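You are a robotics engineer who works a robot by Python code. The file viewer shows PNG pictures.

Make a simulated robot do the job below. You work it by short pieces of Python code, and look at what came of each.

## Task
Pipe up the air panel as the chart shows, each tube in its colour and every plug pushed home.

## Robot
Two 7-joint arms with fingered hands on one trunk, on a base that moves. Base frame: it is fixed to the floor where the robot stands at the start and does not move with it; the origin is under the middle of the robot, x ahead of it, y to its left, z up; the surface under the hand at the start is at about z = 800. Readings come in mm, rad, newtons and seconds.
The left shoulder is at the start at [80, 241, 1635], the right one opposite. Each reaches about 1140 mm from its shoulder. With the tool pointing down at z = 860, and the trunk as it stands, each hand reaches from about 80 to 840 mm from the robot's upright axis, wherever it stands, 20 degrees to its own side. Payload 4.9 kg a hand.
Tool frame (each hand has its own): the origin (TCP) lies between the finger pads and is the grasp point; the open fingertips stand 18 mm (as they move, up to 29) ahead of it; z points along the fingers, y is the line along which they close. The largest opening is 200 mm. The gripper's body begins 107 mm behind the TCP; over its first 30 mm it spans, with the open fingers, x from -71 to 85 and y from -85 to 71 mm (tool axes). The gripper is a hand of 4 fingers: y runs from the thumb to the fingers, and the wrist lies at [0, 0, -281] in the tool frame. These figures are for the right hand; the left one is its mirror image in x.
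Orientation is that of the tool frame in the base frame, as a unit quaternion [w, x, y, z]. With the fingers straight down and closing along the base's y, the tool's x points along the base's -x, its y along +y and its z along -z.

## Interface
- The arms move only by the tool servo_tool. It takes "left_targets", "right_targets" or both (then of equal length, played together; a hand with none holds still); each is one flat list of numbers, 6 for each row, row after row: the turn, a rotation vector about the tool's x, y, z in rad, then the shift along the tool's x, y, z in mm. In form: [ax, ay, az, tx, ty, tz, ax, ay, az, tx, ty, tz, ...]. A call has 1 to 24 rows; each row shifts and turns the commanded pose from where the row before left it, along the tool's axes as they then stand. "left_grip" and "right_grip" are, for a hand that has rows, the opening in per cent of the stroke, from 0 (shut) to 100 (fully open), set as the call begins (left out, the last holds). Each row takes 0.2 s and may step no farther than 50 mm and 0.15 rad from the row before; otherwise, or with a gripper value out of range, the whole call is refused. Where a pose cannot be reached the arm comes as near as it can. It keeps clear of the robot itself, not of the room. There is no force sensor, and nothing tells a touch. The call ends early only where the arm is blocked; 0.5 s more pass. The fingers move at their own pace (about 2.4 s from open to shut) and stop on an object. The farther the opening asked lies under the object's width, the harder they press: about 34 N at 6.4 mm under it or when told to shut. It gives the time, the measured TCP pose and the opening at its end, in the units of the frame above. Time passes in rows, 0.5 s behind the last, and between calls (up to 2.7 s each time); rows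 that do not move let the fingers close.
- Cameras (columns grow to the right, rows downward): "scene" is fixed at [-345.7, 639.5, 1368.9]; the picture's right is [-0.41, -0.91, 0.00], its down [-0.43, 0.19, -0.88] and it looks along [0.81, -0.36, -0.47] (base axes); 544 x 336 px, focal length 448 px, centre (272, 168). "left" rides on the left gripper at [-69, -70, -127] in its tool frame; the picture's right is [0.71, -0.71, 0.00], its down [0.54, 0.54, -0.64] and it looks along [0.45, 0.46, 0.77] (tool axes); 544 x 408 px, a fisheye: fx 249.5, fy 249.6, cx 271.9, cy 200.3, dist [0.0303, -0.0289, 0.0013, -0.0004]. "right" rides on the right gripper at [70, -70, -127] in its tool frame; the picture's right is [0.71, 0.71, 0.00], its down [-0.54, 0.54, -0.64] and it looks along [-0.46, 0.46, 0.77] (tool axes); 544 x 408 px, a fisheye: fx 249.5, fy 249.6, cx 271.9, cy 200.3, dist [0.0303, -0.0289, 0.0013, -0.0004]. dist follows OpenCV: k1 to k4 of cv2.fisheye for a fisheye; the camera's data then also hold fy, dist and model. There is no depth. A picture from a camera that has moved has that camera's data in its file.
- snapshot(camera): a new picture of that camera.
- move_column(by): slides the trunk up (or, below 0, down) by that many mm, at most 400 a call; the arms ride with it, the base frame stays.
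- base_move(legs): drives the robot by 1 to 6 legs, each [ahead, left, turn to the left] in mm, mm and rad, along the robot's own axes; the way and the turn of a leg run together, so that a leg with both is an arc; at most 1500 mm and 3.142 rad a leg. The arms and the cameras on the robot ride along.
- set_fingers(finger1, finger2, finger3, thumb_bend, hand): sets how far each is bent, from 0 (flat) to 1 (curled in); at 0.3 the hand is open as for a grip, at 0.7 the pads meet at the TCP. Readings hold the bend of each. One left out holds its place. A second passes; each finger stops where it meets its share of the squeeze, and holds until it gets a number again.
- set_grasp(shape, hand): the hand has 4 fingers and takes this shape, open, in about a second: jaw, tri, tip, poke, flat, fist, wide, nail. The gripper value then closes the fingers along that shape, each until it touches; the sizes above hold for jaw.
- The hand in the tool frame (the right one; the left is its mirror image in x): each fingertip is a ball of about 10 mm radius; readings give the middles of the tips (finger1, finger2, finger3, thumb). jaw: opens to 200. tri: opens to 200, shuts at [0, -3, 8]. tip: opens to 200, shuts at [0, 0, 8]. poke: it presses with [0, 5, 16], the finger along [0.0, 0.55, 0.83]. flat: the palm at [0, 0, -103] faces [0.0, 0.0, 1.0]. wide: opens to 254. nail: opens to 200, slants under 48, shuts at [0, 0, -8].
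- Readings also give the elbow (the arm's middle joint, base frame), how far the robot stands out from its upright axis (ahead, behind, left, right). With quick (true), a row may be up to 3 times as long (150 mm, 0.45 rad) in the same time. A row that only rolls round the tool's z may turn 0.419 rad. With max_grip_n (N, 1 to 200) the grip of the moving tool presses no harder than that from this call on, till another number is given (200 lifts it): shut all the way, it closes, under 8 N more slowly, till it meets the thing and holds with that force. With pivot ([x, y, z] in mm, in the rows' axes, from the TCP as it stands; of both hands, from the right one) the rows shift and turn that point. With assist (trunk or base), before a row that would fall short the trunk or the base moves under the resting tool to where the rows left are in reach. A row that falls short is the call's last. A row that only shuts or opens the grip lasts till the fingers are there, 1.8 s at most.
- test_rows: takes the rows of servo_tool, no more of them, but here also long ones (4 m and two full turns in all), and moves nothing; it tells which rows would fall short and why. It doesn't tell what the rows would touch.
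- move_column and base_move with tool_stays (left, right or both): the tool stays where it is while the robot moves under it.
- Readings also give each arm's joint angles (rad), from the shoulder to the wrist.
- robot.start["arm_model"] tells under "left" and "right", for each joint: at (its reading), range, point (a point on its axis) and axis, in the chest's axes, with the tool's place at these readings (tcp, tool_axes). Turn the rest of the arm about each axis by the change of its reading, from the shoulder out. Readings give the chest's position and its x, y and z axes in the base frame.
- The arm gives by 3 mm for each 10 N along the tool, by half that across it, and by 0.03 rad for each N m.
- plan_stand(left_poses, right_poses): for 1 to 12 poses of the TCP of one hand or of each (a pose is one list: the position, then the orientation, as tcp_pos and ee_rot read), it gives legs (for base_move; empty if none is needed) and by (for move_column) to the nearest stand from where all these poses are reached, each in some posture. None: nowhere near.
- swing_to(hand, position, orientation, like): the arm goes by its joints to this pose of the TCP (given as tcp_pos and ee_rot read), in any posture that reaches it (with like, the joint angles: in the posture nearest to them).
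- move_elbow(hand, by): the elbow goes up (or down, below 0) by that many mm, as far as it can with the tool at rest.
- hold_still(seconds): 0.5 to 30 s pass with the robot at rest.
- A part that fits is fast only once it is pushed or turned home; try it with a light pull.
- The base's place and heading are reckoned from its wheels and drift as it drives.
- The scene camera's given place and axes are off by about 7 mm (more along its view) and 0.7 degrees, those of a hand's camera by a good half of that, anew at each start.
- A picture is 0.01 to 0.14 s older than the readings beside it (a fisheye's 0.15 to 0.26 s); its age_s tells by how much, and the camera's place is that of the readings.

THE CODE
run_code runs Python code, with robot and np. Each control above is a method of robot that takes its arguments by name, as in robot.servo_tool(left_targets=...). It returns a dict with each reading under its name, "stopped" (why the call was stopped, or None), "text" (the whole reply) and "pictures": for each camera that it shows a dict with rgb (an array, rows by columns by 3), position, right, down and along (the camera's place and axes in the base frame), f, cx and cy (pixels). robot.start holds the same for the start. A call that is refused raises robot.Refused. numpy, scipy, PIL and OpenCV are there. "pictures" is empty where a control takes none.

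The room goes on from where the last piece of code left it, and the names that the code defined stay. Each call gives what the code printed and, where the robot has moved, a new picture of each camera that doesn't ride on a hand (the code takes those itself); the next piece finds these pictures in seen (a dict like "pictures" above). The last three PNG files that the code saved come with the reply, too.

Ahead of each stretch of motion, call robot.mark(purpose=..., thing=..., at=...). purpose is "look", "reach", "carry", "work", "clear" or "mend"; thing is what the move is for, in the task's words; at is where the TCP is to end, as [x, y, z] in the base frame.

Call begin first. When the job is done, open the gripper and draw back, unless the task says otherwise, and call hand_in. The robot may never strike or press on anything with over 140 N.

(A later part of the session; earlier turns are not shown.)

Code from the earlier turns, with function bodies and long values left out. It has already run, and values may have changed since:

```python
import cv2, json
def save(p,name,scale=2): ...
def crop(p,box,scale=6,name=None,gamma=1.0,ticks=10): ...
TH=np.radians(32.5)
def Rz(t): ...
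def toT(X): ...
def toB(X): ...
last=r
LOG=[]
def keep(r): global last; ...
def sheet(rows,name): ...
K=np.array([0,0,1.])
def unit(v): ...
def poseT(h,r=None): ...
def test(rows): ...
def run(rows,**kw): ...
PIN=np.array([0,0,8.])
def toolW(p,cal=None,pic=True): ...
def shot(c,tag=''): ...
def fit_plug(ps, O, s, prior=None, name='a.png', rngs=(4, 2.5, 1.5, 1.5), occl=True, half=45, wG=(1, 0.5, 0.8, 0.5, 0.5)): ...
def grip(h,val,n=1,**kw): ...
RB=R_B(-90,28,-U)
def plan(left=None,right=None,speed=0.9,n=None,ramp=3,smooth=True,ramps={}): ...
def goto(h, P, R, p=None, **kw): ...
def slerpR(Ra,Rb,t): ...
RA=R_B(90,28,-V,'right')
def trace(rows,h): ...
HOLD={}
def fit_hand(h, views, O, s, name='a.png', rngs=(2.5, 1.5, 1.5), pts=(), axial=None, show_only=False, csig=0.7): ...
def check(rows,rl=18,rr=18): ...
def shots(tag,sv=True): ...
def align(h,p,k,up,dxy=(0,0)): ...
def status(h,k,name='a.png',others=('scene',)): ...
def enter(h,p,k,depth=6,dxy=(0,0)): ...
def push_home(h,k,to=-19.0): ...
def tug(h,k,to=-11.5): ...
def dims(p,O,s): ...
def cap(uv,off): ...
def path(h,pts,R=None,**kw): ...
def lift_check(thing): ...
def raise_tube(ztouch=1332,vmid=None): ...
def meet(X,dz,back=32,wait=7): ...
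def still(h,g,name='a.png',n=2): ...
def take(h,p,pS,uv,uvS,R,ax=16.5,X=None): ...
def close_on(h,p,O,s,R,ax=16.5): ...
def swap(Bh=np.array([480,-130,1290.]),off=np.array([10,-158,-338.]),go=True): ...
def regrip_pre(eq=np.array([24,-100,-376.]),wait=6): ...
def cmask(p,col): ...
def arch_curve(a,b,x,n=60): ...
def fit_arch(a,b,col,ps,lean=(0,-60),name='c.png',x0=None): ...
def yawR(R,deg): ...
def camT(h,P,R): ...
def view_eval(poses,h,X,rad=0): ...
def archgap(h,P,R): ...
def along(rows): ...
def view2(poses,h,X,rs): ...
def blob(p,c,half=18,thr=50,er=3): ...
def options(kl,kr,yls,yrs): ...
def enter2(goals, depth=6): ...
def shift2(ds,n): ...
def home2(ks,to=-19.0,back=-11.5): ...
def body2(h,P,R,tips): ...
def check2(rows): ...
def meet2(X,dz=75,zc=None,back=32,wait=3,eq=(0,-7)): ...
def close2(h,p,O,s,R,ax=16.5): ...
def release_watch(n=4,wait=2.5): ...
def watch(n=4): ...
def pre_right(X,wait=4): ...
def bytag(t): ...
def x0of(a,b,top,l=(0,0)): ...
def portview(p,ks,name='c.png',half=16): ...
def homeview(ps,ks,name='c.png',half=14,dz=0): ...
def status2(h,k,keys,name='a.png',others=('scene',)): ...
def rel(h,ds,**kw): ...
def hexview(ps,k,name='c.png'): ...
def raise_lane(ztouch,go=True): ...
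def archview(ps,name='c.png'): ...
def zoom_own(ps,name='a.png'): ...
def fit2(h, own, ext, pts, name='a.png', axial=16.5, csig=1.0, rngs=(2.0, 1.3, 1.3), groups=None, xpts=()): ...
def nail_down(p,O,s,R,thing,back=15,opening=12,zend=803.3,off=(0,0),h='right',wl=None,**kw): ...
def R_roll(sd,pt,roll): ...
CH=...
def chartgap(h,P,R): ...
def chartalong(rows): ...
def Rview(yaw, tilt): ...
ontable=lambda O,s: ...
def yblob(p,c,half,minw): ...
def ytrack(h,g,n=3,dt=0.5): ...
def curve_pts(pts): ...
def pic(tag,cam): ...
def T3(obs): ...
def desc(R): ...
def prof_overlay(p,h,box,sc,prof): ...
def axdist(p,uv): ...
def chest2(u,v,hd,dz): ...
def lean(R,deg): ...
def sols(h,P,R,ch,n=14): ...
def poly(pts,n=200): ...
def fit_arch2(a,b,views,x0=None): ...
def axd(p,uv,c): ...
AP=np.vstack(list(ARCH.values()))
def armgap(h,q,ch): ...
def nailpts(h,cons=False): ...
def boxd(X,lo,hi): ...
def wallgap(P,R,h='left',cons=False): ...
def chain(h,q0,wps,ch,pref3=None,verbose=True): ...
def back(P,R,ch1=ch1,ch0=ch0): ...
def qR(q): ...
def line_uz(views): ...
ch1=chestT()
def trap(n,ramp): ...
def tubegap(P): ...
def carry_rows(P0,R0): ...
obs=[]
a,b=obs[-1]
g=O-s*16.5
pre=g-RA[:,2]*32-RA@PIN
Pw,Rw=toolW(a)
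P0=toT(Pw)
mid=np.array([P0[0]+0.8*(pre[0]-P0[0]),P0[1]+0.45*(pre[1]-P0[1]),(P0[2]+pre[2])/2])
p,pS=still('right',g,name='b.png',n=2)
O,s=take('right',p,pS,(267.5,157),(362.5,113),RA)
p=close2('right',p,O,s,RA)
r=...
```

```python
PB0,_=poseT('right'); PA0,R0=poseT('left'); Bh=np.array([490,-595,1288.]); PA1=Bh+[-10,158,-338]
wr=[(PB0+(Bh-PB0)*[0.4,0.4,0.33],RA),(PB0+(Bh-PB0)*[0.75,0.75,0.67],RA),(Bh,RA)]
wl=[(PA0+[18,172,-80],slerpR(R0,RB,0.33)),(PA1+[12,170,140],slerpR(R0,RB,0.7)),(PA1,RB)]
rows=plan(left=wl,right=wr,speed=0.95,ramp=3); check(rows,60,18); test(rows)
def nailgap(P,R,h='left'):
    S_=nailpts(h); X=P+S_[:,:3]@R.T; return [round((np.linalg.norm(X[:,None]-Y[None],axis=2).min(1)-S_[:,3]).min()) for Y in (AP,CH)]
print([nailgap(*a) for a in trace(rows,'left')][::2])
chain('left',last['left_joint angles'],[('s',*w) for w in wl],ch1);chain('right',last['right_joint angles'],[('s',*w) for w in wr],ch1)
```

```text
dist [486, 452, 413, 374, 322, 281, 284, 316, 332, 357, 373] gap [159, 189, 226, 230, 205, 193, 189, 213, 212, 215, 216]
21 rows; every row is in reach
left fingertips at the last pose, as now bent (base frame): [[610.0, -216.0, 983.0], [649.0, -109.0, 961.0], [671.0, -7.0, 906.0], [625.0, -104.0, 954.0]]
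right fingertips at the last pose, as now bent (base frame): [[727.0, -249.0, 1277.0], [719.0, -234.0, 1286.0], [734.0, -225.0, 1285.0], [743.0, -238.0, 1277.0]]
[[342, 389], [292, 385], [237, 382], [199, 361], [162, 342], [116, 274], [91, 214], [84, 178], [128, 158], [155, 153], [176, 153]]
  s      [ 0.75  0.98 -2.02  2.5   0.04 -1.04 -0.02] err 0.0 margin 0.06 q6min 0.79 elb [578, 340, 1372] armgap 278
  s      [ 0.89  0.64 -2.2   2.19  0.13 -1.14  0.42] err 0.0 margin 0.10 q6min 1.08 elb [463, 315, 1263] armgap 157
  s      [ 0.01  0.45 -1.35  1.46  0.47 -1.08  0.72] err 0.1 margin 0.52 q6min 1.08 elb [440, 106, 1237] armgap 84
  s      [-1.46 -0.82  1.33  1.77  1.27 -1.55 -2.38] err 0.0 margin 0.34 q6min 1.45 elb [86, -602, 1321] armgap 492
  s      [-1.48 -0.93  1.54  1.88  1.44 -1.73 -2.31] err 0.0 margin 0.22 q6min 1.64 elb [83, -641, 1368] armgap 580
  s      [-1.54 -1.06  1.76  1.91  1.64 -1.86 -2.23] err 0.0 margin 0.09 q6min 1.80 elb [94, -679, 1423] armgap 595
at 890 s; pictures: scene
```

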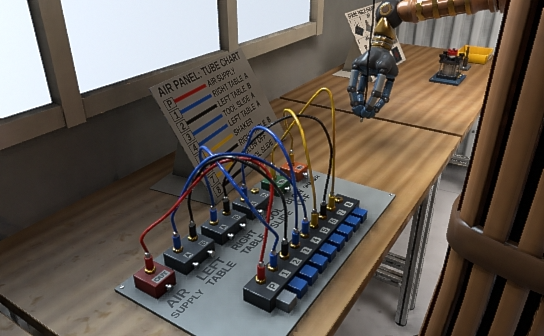

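```python
robot.mark(purpose="carry",thing="the black tube: turn it end over end for the second grip",at=toB(PA1).round().tolist())
r=run(rows); print(r['stopped'])
for h in('left','right'): print(poseT(h)[0].round(1),desc(poseT(h)[1]),last[h+'_joint angles'],toT(last[h+'_elbow']).round(),last[h+'_gripper_width'])
pL,pR,pS=shots('swapped bk3')
```

```text
None
[ 480.7 -435.9  949.5] z az  -90 tilt  28 | x az   41 el -19 [0.024, 0.419, -1.326, 1.484, 0.442, -1.1, 0.702] [ 434.  113. 1230.] 7.9
[ 488.7 -596.2 1288.3] z az   91 tilt  28 | x az -138 el -19 [-1.52, -1.103, 1.721, 1.929, 1.672, -1.826, -2.224] [  87. -684. 1437.] 8.6
at 896 s; pictures: scene, left.png, right.png, scene.png
```

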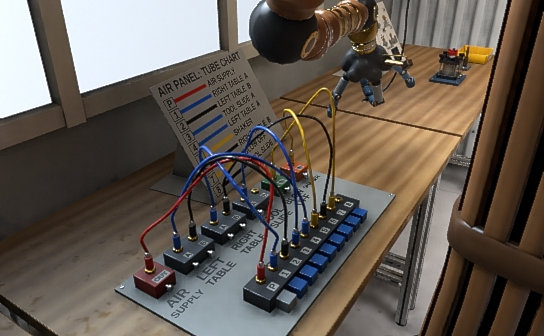

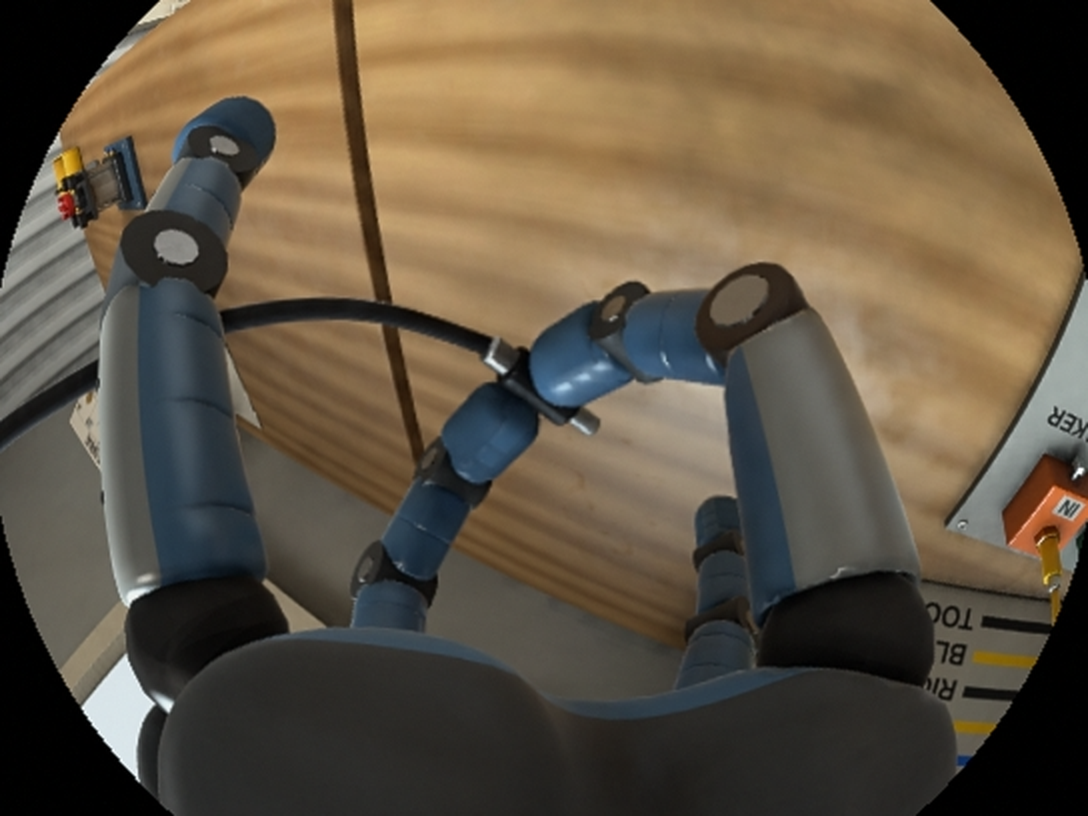

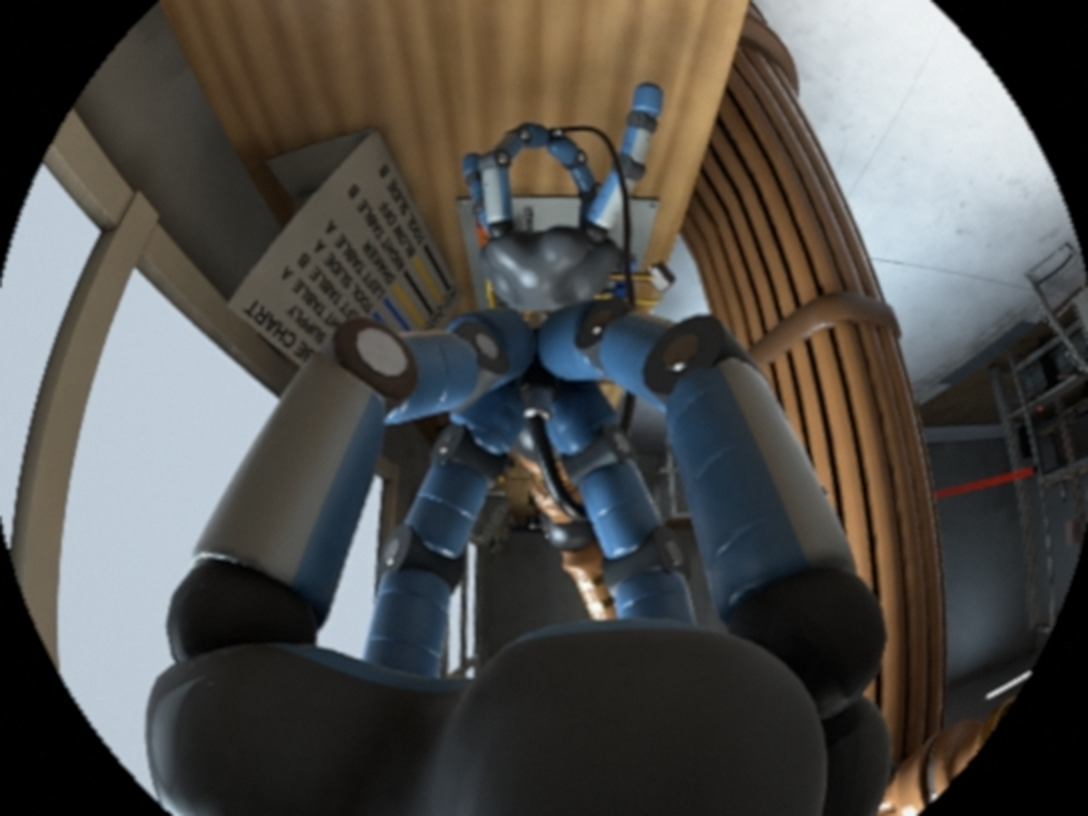

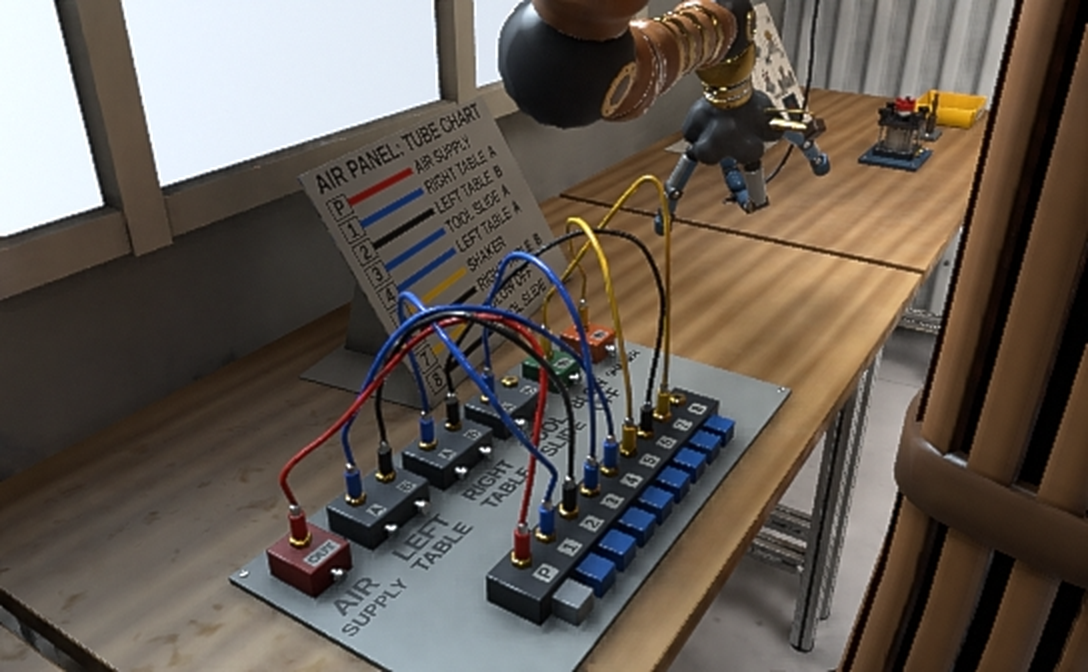

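```python
P,R=poseT('left')
robot.mark(purpose="reach",thing="the tube's second plug",at=toB([480,-495,925]).round().tolist())
keep(robot.set_grasp(shape='jaw',hand='left'))
run(plan(left=[(P+[0,0,10],R)],n=7),left_grip=35,max_grip_n=32)
keep(robot.hold_still(seconds=4))
def watch2(n=3,boxL=(130,70,346,286),boxS=(330,60,438,130),boxR=(216,20,324,120)):
    ims=[]; W=[]
    for i in range(n):
        if i: keep(robot.hold_still(seconds=0.5))
        a=shot('left','sway'); b=shot('scene','sway'); c=shot('right','sway'); W.append((a,b,c))
        ims.append(np.vstack([cv2.resize(crop(p_,bx,4 if bx[2]-bx[0]<150 else 2,None,0.8,ticks=10 if bx[2]-bx[0]<150 else 20),(432,int(432*(bx[3]-bx[1])/(bx[2]-bx[0])))) for p_,bx in((a,boxL),(b,boxS),(c,boxR))]))
    sheet([ims],'a.png'); return W
W=watch2(); print(last['right_gripper_width'])
```

```text
8.6
at 906 s; pictures: scene, a.png
```

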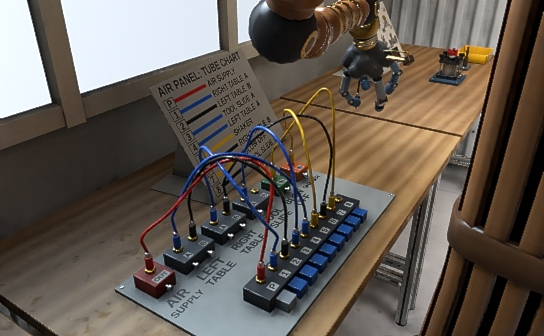

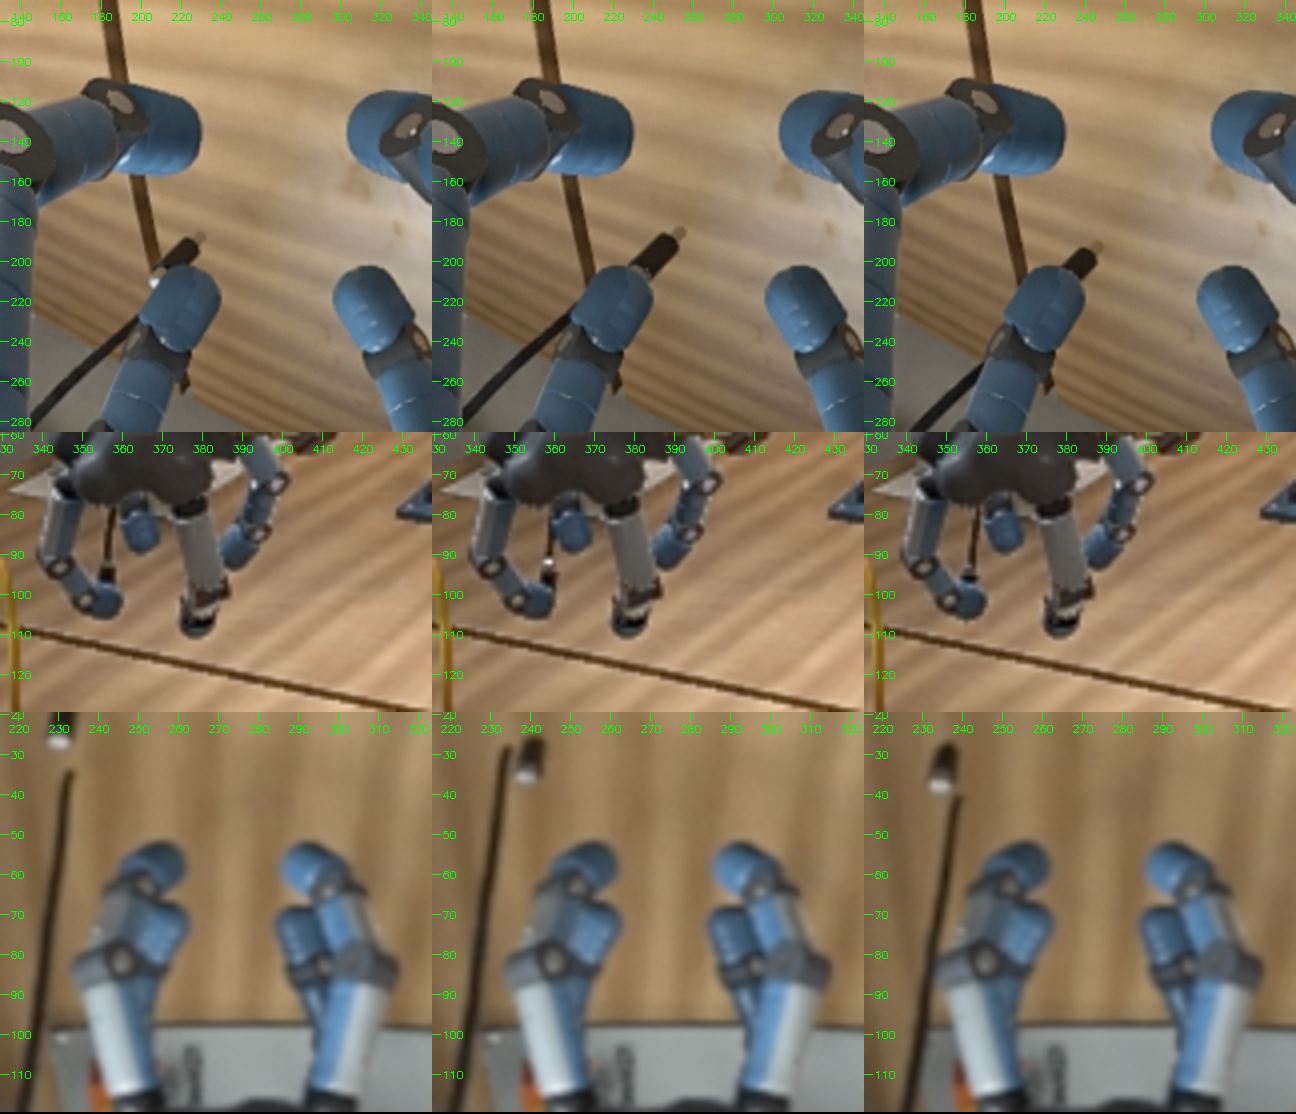

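```python
Xs=[T3([(W[i][0],a),(W[i][2],b)]) for i,(a,b) in enumerate([((219,196),(230.5,22)),((243,195),(239.5,31)),((235,203),(235,32))])]
X=np.mean(Xs,0); print(X)
g=X+K*3; pre=g-RB[:,2]*34-RB@PIN; Pw,Rw=toolW(W[-1][0]); P=toT(Pw); print(P,pre)
mid=np.array([P[0]+0.85*(pre[0]-P[0]),P[1]+0.3*(pre[1]-P[1]),(P[2]+pre[2])/2])
robot.mark(purpose="reach",thing="the tube's second plug",at=toB(g-RB@PIN).round().tolist())
r=goto('left',pre,RB,W[-1][0],via=[(mid,RB)],speed=0.35); print(r['stopped'],toT(last['left_elbow']).round())
keep(robot.hold_still(seconds=6))
W=watch2(boxL=(190,130,310,250),boxS=(320,60,428,130),boxR=(190,0,298,100))
```

```text
[ 555.2 -526.4  912.4] [[1.0, 3.5], [1.7, -1.3]]
[ 543.9 -498.9  906.2] [[0.2, 0.6], [0.3, -0.2]]
[ 550.6 -503.1  915.5] [[0.4, 1.5], [0.6, -0.5]]
[ 549.90941383 -509.48622822  911.38126355]
[ 478.80213708 -440.94990715  959.19719252] [ 549.90941383 -489.76842258  951.46506245]
None [ 483.   55. 1274.]
at 916 s; pictures: scene, a.png
```

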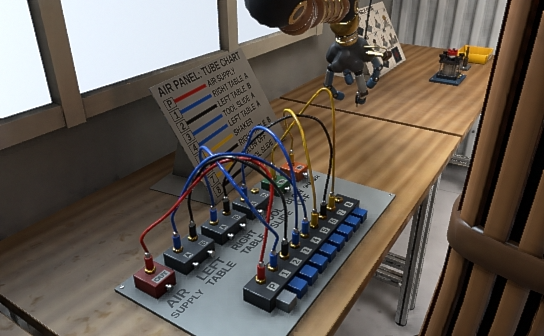

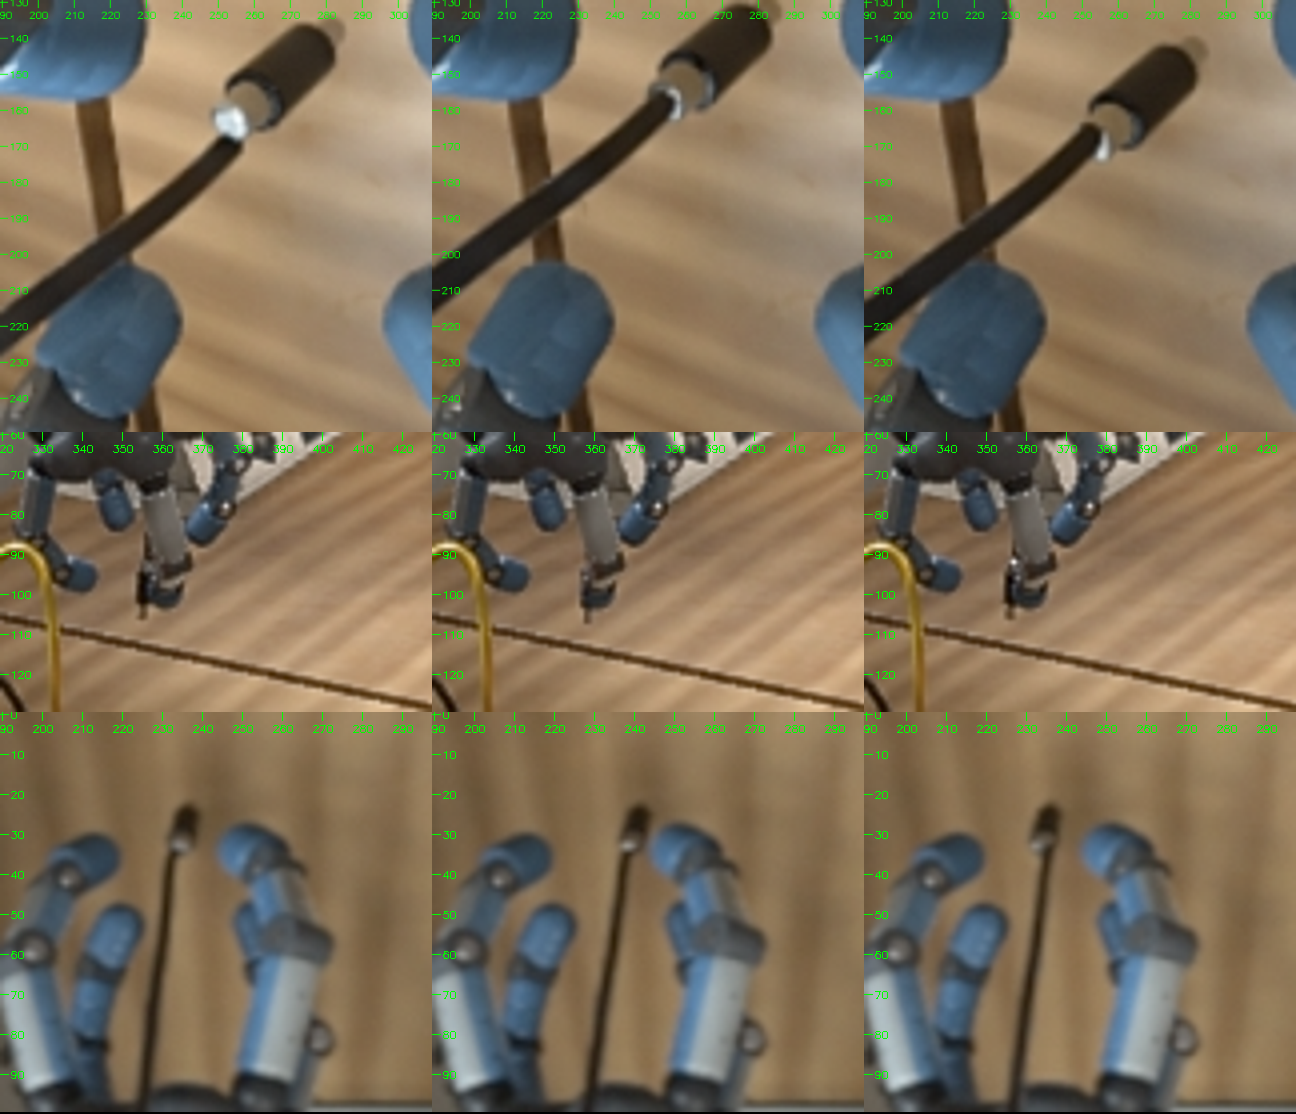

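```python
keep(robot.hold_still(seconds=5))
W=watch2(n=2,boxL=(230,110,310,190),boxS=(335,75,389,115),boxR=(210,5,264,55))
X=T3([(W[-1][0],(269,149)),(W[-1][2],(237,27.5))])
F=[fit_plug([w[0],w[2],w[1]],X-13*K,-K,lambda O,s:np.r_[(s+K)/0.1],half=30,rngs=(4,3,2,1.5,1.5),name='b.png') for w in W]
```

```text
[ 547.3 -509.7  910.7] [[0.2, 0.8], [0.3, -0.2]]
plug O [ 542.46 -513.14  897.21] s [ 0.006 -0.43  -0.903] sd [0.29 0.5  0.46] [1.3 1.2] n [4, 28, 25] cost 25.1
plug O [ 542.64 -510.03  899.65] s [ 0.071 -0.221 -0.973] sd [0.29 0.49 0.48] [1.5 1. ] n [8, 30, 27] cost 30.6
at 925 s; pictures: scene, a.png, b.png
```

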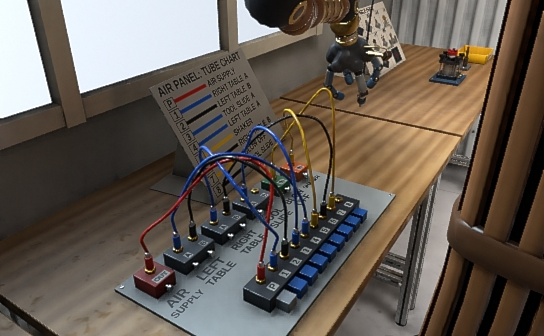

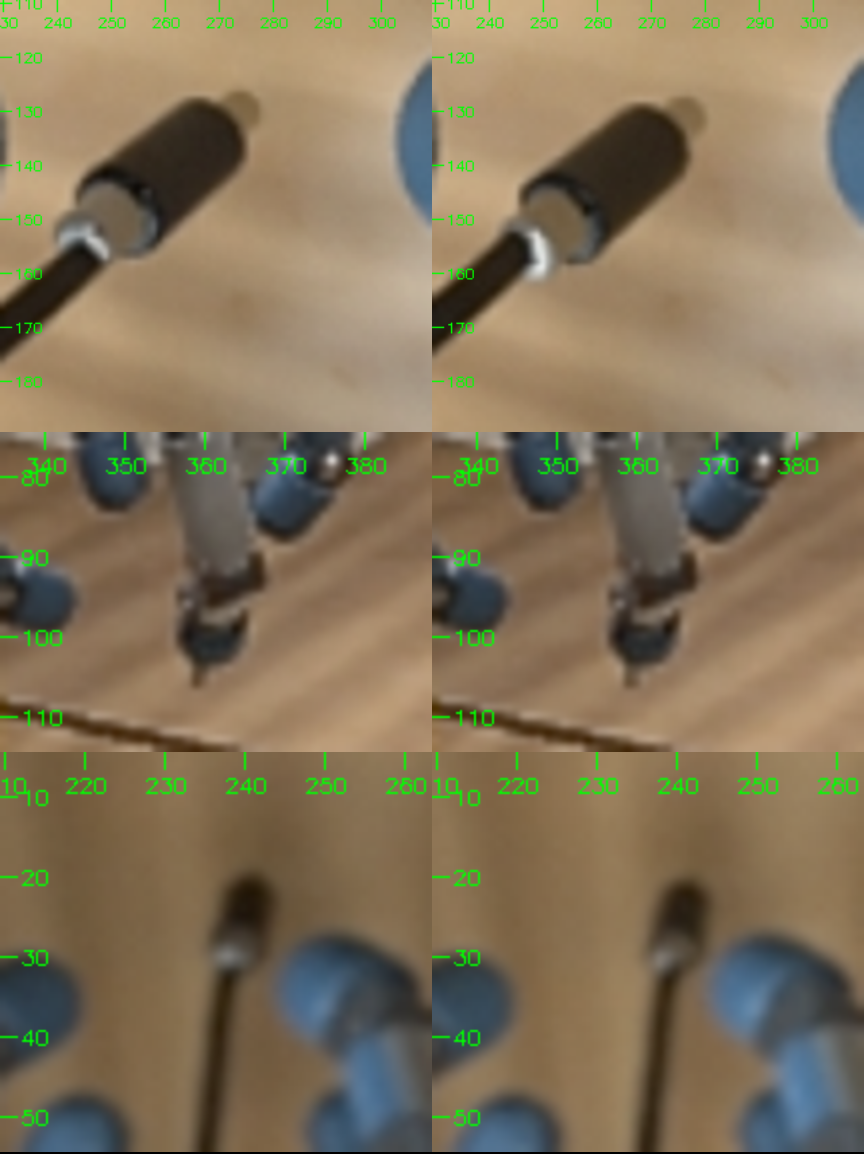

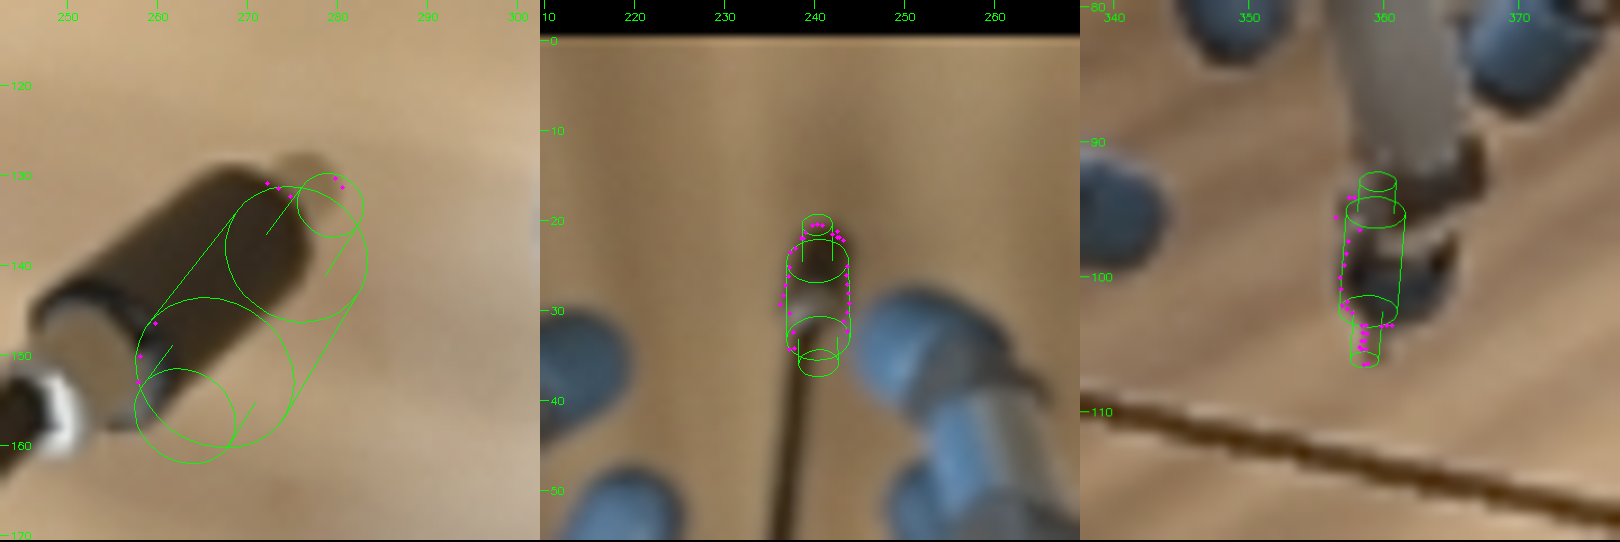

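```python
w=W[-1]
X=T3([(w[0],(261,143)),(w[2],(239.8,26))]); Xt=T3([(w[0],(276,131)),(w[1],(359,106))])
O,s=fit_plug([w[0],w[2]],X-13*K+[-1,0,0],unit([-0.08,0,-1]),lambda O,s:np.r_[(s+K)/0.15],half=30,rngs=(4,3,2,1.5,1.5),name='b.png')
O,s=fit_plug([w[0],w[2],w[1]],O,s,lambda O,s:np.r_[(s+K)/0.15],half=30,rngs=(1.5,1.2),name='a.png')
```

```text
[ 541.5 -514.6  914.2] [[0.1, 0.7], [0.3, -0.1]]
[ 543.  -516.3  886.2] [[0.0, 0.5], [0.1, 0.1]]
plug O [ 540.56 -513.7   901.89] s [-0.004 -0.003 -1.   ] sd [0.22 0.21 0.37] [0.8 0.5] n [33, 28] cost 8.6
plug O [ 540.75 -513.82  901.47] s [ 0.001 -0.006 -1.   ] sd [0.21 0.21 0.34] [0.8 0.5] n [33, 28, 16] cost 11.3
at 925 s; pictures: b.png, a.png
```

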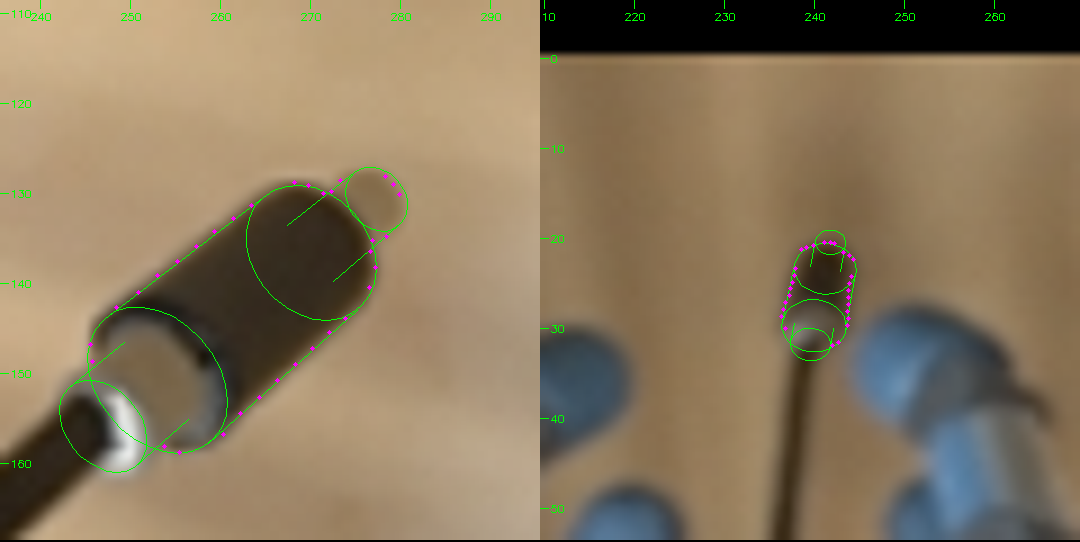

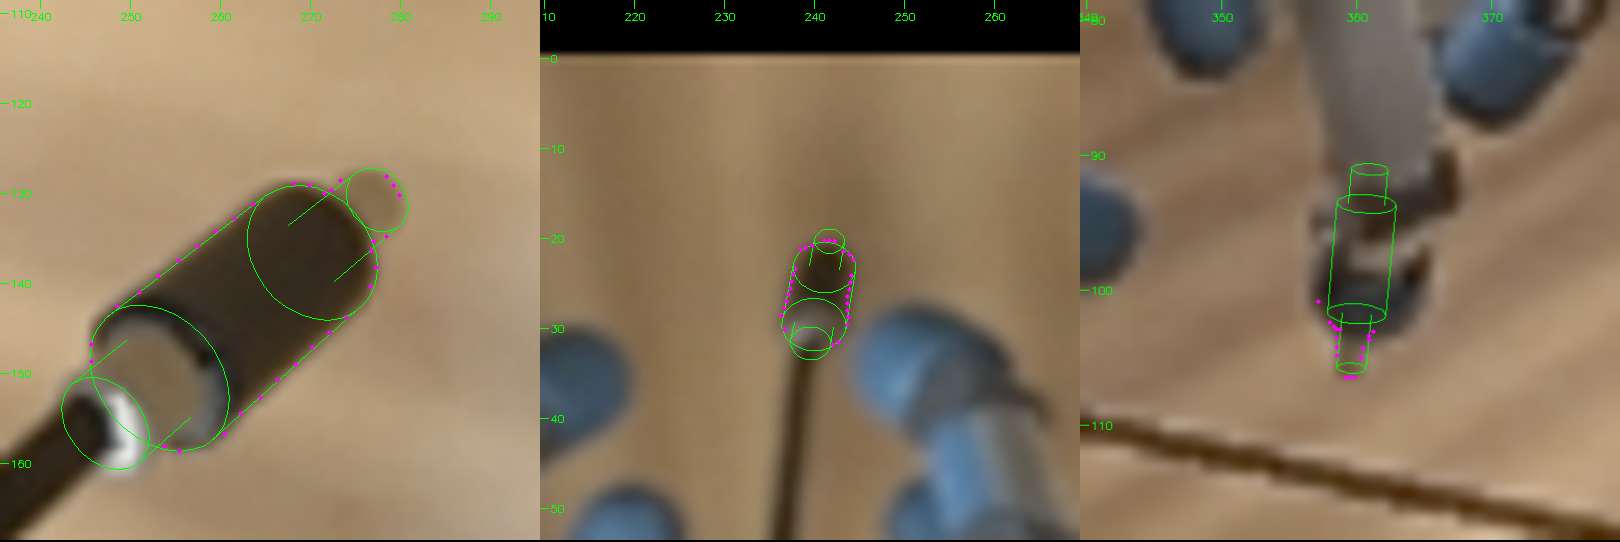

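```python
keep(robot.hold_still(seconds=0.5)); a=shot('left','pre'); c=shot('right','pre')
O2,s2=fit_plug([a,c],O,s,lambda O,s:np.r_[(s+K)/0.1],half=30,rngs=(5,4,3,2,1.5,1.2),name='a.png')
print(O2-O,s2)
if np.linalg.norm(O2-O)<4.5 and s2[2]<-0.99:
    Om=(2*O2+O)/3
    p=close2('left',a,Om,-K,RB)
    if last['left_gripper_width']>7: r=grip('left',0,max_grip_n=14); print(last['left_gripper_width'],last['right_gripper_width'])
```

```text
plug O [ 540.89 -514.19  902.  ] s [-0.017  0.005 -1.   ] sd [0.22 0.22 0.37] [0.9 0.5] n [33, 29] cost 8.2
[ 0.13757351 -0.36774522  0.53157542] [-0.01744279  0.0046204  -0.99983719]
left width 10.4 [[-13.1, -0.3, 6.7], [-0.1, 10.6, 6.0], [9.7, -0.3, 5.9], [0.5, -11.8, 6.1]]
0.9 8.6
at 932 s; pictures: scene, a.png, b.png
```

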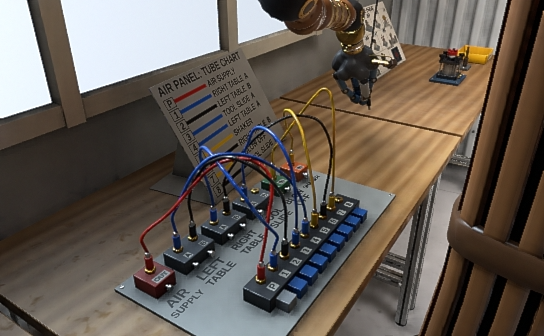

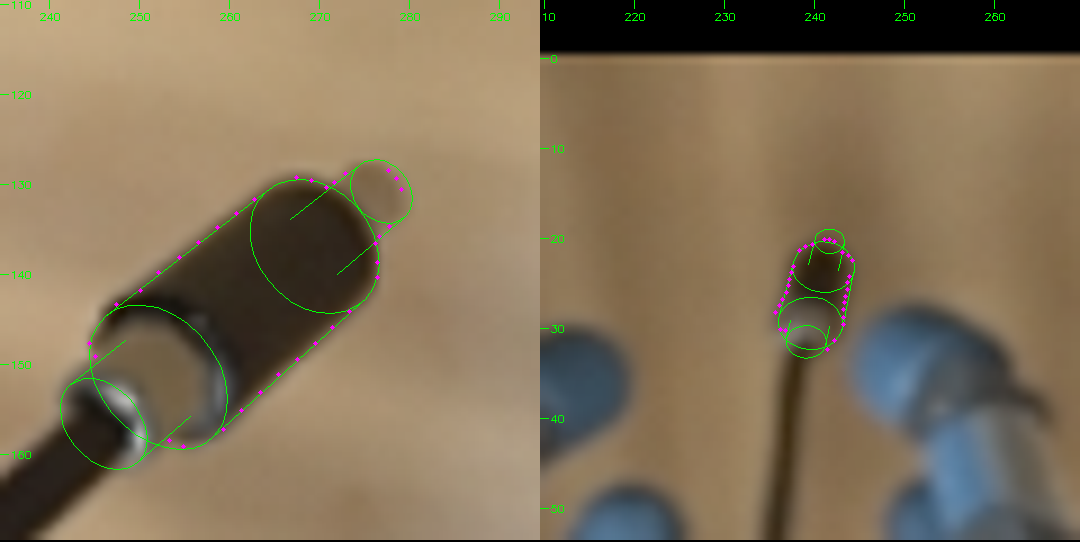

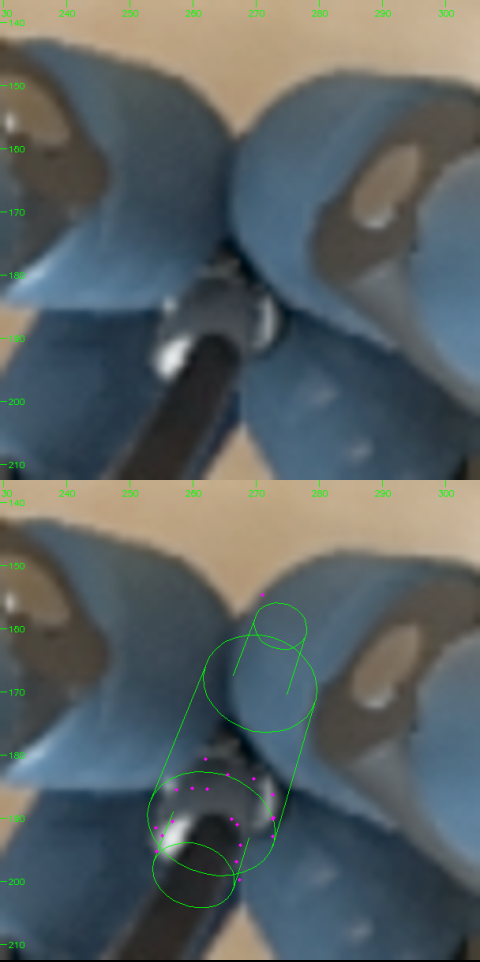

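```python
pL,pR,pS=shots('slipped bk3',sv=False)
print(last['left_fingertips'],last['left_gripper_width'],poseT('left')[0],toT(toolW(pL)[0]))
sheet([[crop(pL,(210,130,330,250),5,None,0.6),crop(pR,(205,0,265,60),10,None,0.7),crop(pS,(335,70,385,120),12,None,0.7)]],'a.png'); save(pL,'left.png')
```

```text
[[-10.1, -1.4, 11.0], [-0.4, 10.8, 12.8], [8.7, -2.0, 11.3], [0.5, -15.8, 9.0]] 0.9 [ 542.79480777 -506.8150024   925.7       ] [ 541.98992427 -510.29707158  925.25864516]
at 933 s; pictures: a.png, left.png
```

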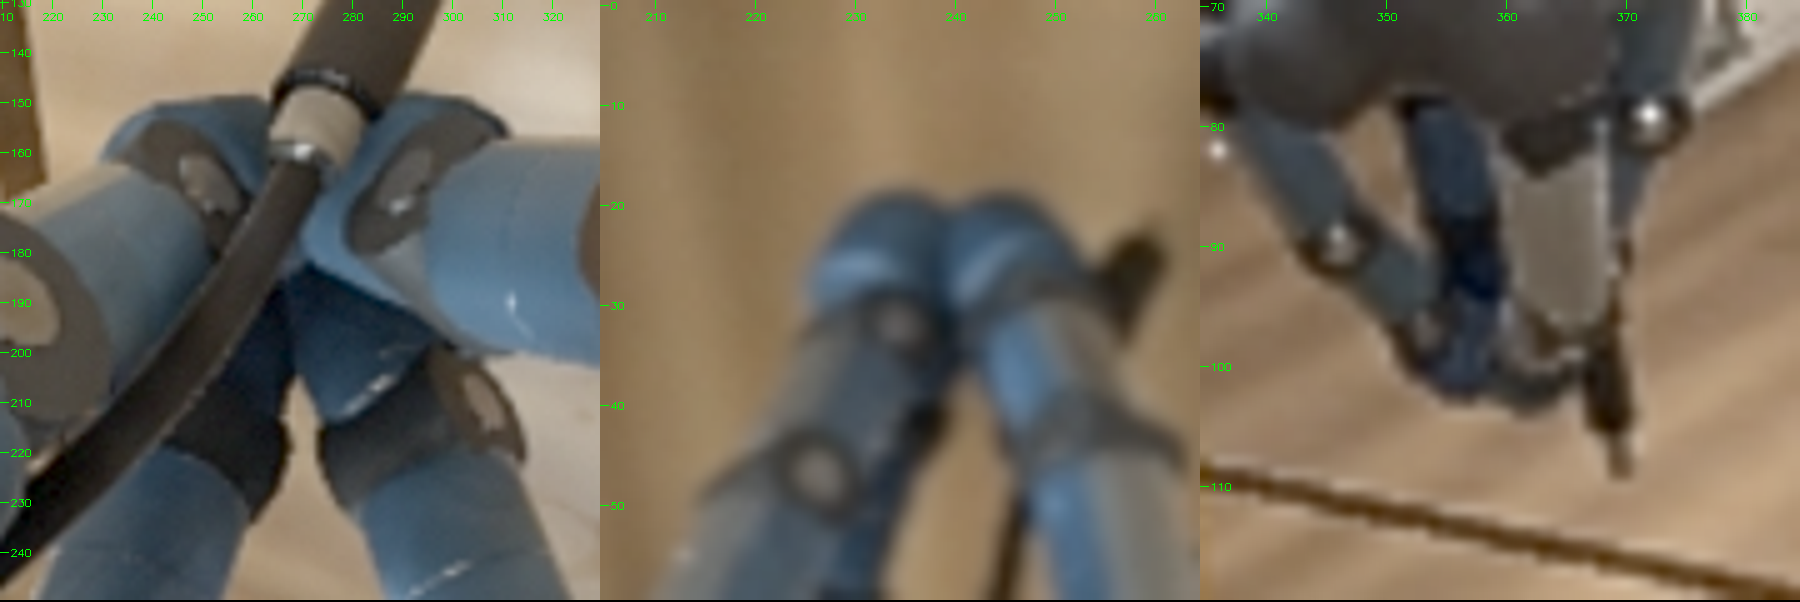

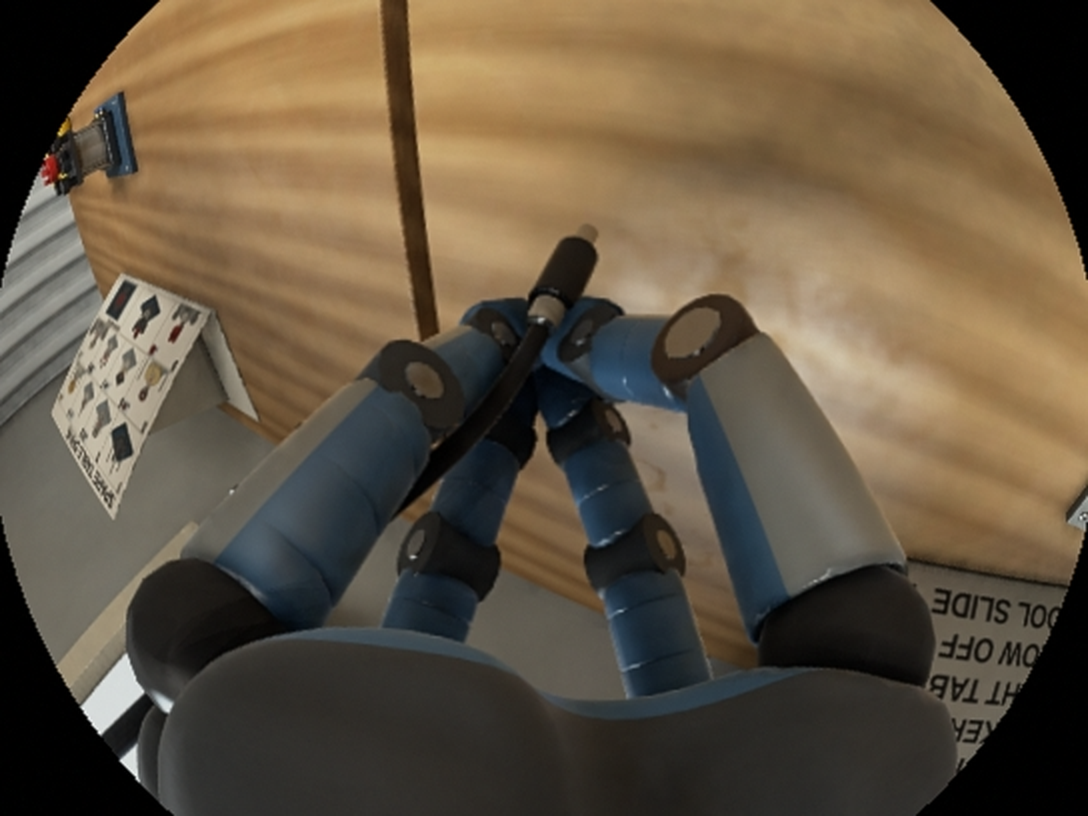

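```python
hs=[p for p in LOG if p['cam']=='left' and p['tag']=='held']
print([(p['id'],p['r']['left_gripper_width'],p['r']['left_fingertips']) for p in hs])
sheet([[crop(p,(232,140,302,230),5,None,0.55) for p in hs[-5:]]],'a.png')
ph=hs[-1]; Pw,Rw=toolW(ph); print(toT(Pw+Rw@PIN),Om+16.5*K, desc(Rz(-TH)@Rw))
fit_hand('right',[(pR,pR)],*HOLD['right'],name='b.png',show_only=True)
```

```text
[(40, 10.3, [[-12.9, -0.5, 7.2], [-0.1, 12.8, 7.6], [14.3, -0.6, 7.6], [-0.1, -13.6, 7.1]]), (114, 11.0, [[-13.3, -1.0, 6.7], [-0.4, 12.7, 7.0], [13.6, -0.4, 6.8], [0.2, -12.8, 6.7]]), (163, 8.6, [[-13.5, 0.5, 8.3], [1.2, 13.2, 8.4], [12.0, 0.3, 8.1], [0.8, -13.2, 7.2]]), (229, 12.1, [[-14.7, -0.3, 6.6], [0.5, 13.4, 6.9], [11.6, 0.4, 7.0], [0.1, -14.7, 6.9]]), (311, 12.2, [[-13.7, -0.5, 6.8], [0.8, 13.2, 7.2], [13.6, 1.0, 7.0], [-0.3, -13.4, 7.1]]), (386, 7.5, [[-13.3, 0.1, 7.8], [-0.1, 17.1, 8.3], [14.9, 0.5, 7.9], [-0.5, -12.3, 7.6]]), (423, 7.9, [[-12.2, -0.2, 6.7], [0.2, 15.6, 8.4], [14.2, 0.0, 7.7], [0.3, -10.2, 7.4]]), (457, 10.3, [[-12.1, 0.0, 6.8], [0.5, 14.4, 7.0], [15.1, -0.1, 7.7], [-0.4, -12.9, 6.9]]), (593, 8.6, [[-13.4, -0.3, 8.2], [0.1, 14.0, 7.8], [13.4, 0.9, 7.9], [0.3, -12.9, 8.1]]), (706, 10.4, [[-13.1, -0.3, 6.7], [-0.1, 10.6, 6.0], [9.7, -0.3, 5.9], [0.5, -11.8, 6.1]])]
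[ 542.08066876 -514.02091616  918.14071766] [ 540.84036285 -514.06905447  918.32722052] z az  -90 tilt  28 | x az   42 el -19
at 933 s; pictures: a.png, b.png
```

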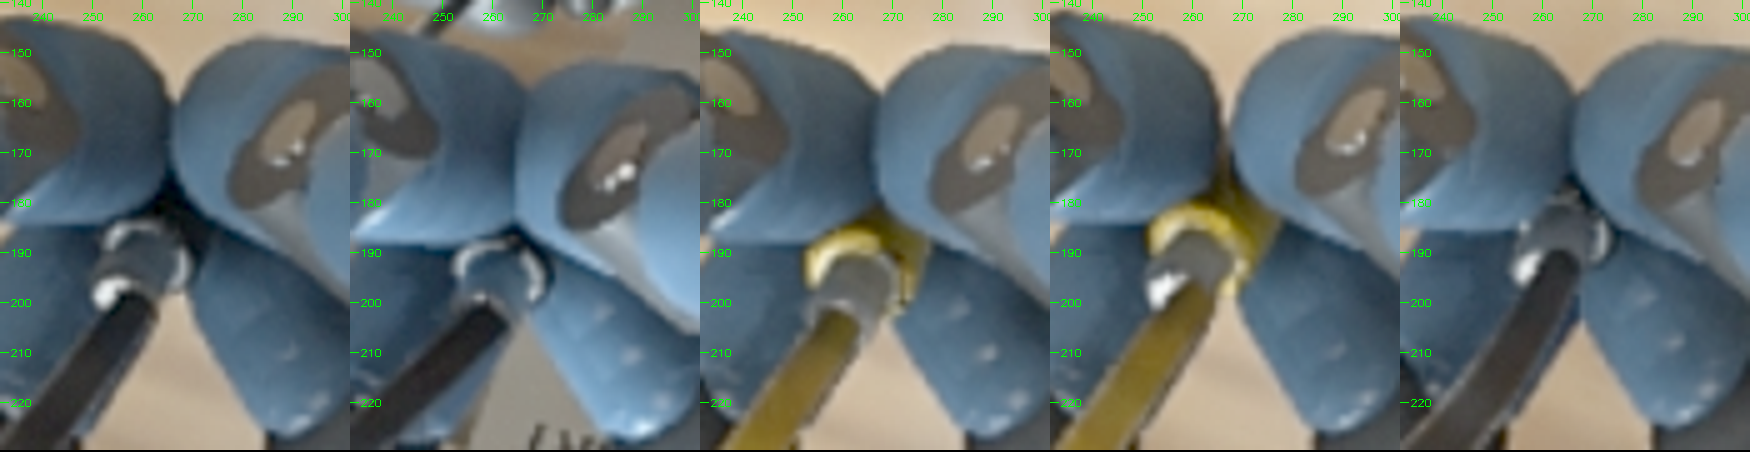

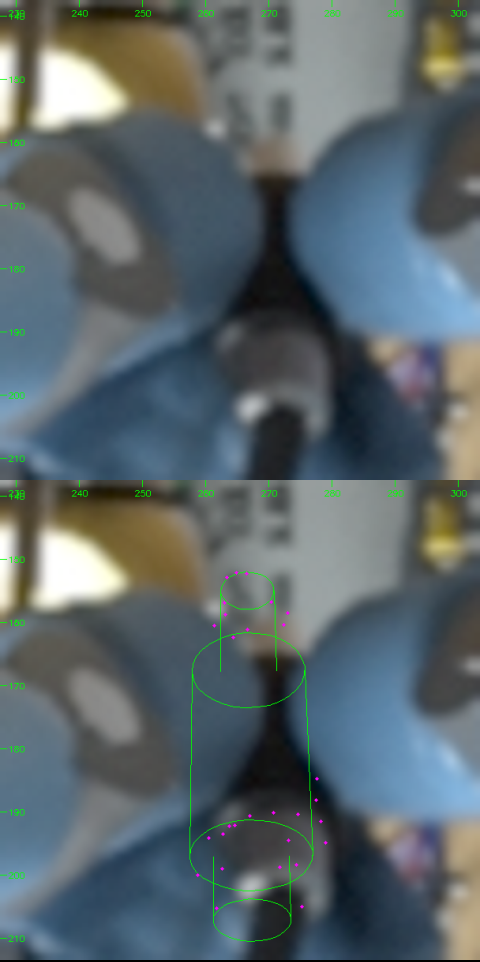

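```python
robot.mark(purpose="mend",thing="take the black tube's second plug again",at=toB(poseT('left')[0]).round().tolist())
r=grip('left',33)
keep(robot.hold_still(seconds=10))
W=watch2(n=3,boxL=(220,120,320,230),boxS=(335,75,389,115),boxR=(210,5,264,55)); print(last['right_gripper_width'],last['left_gripper_width'])
```

```text
8.6 65.5
at 946 s; pictures: scene, a.png
```

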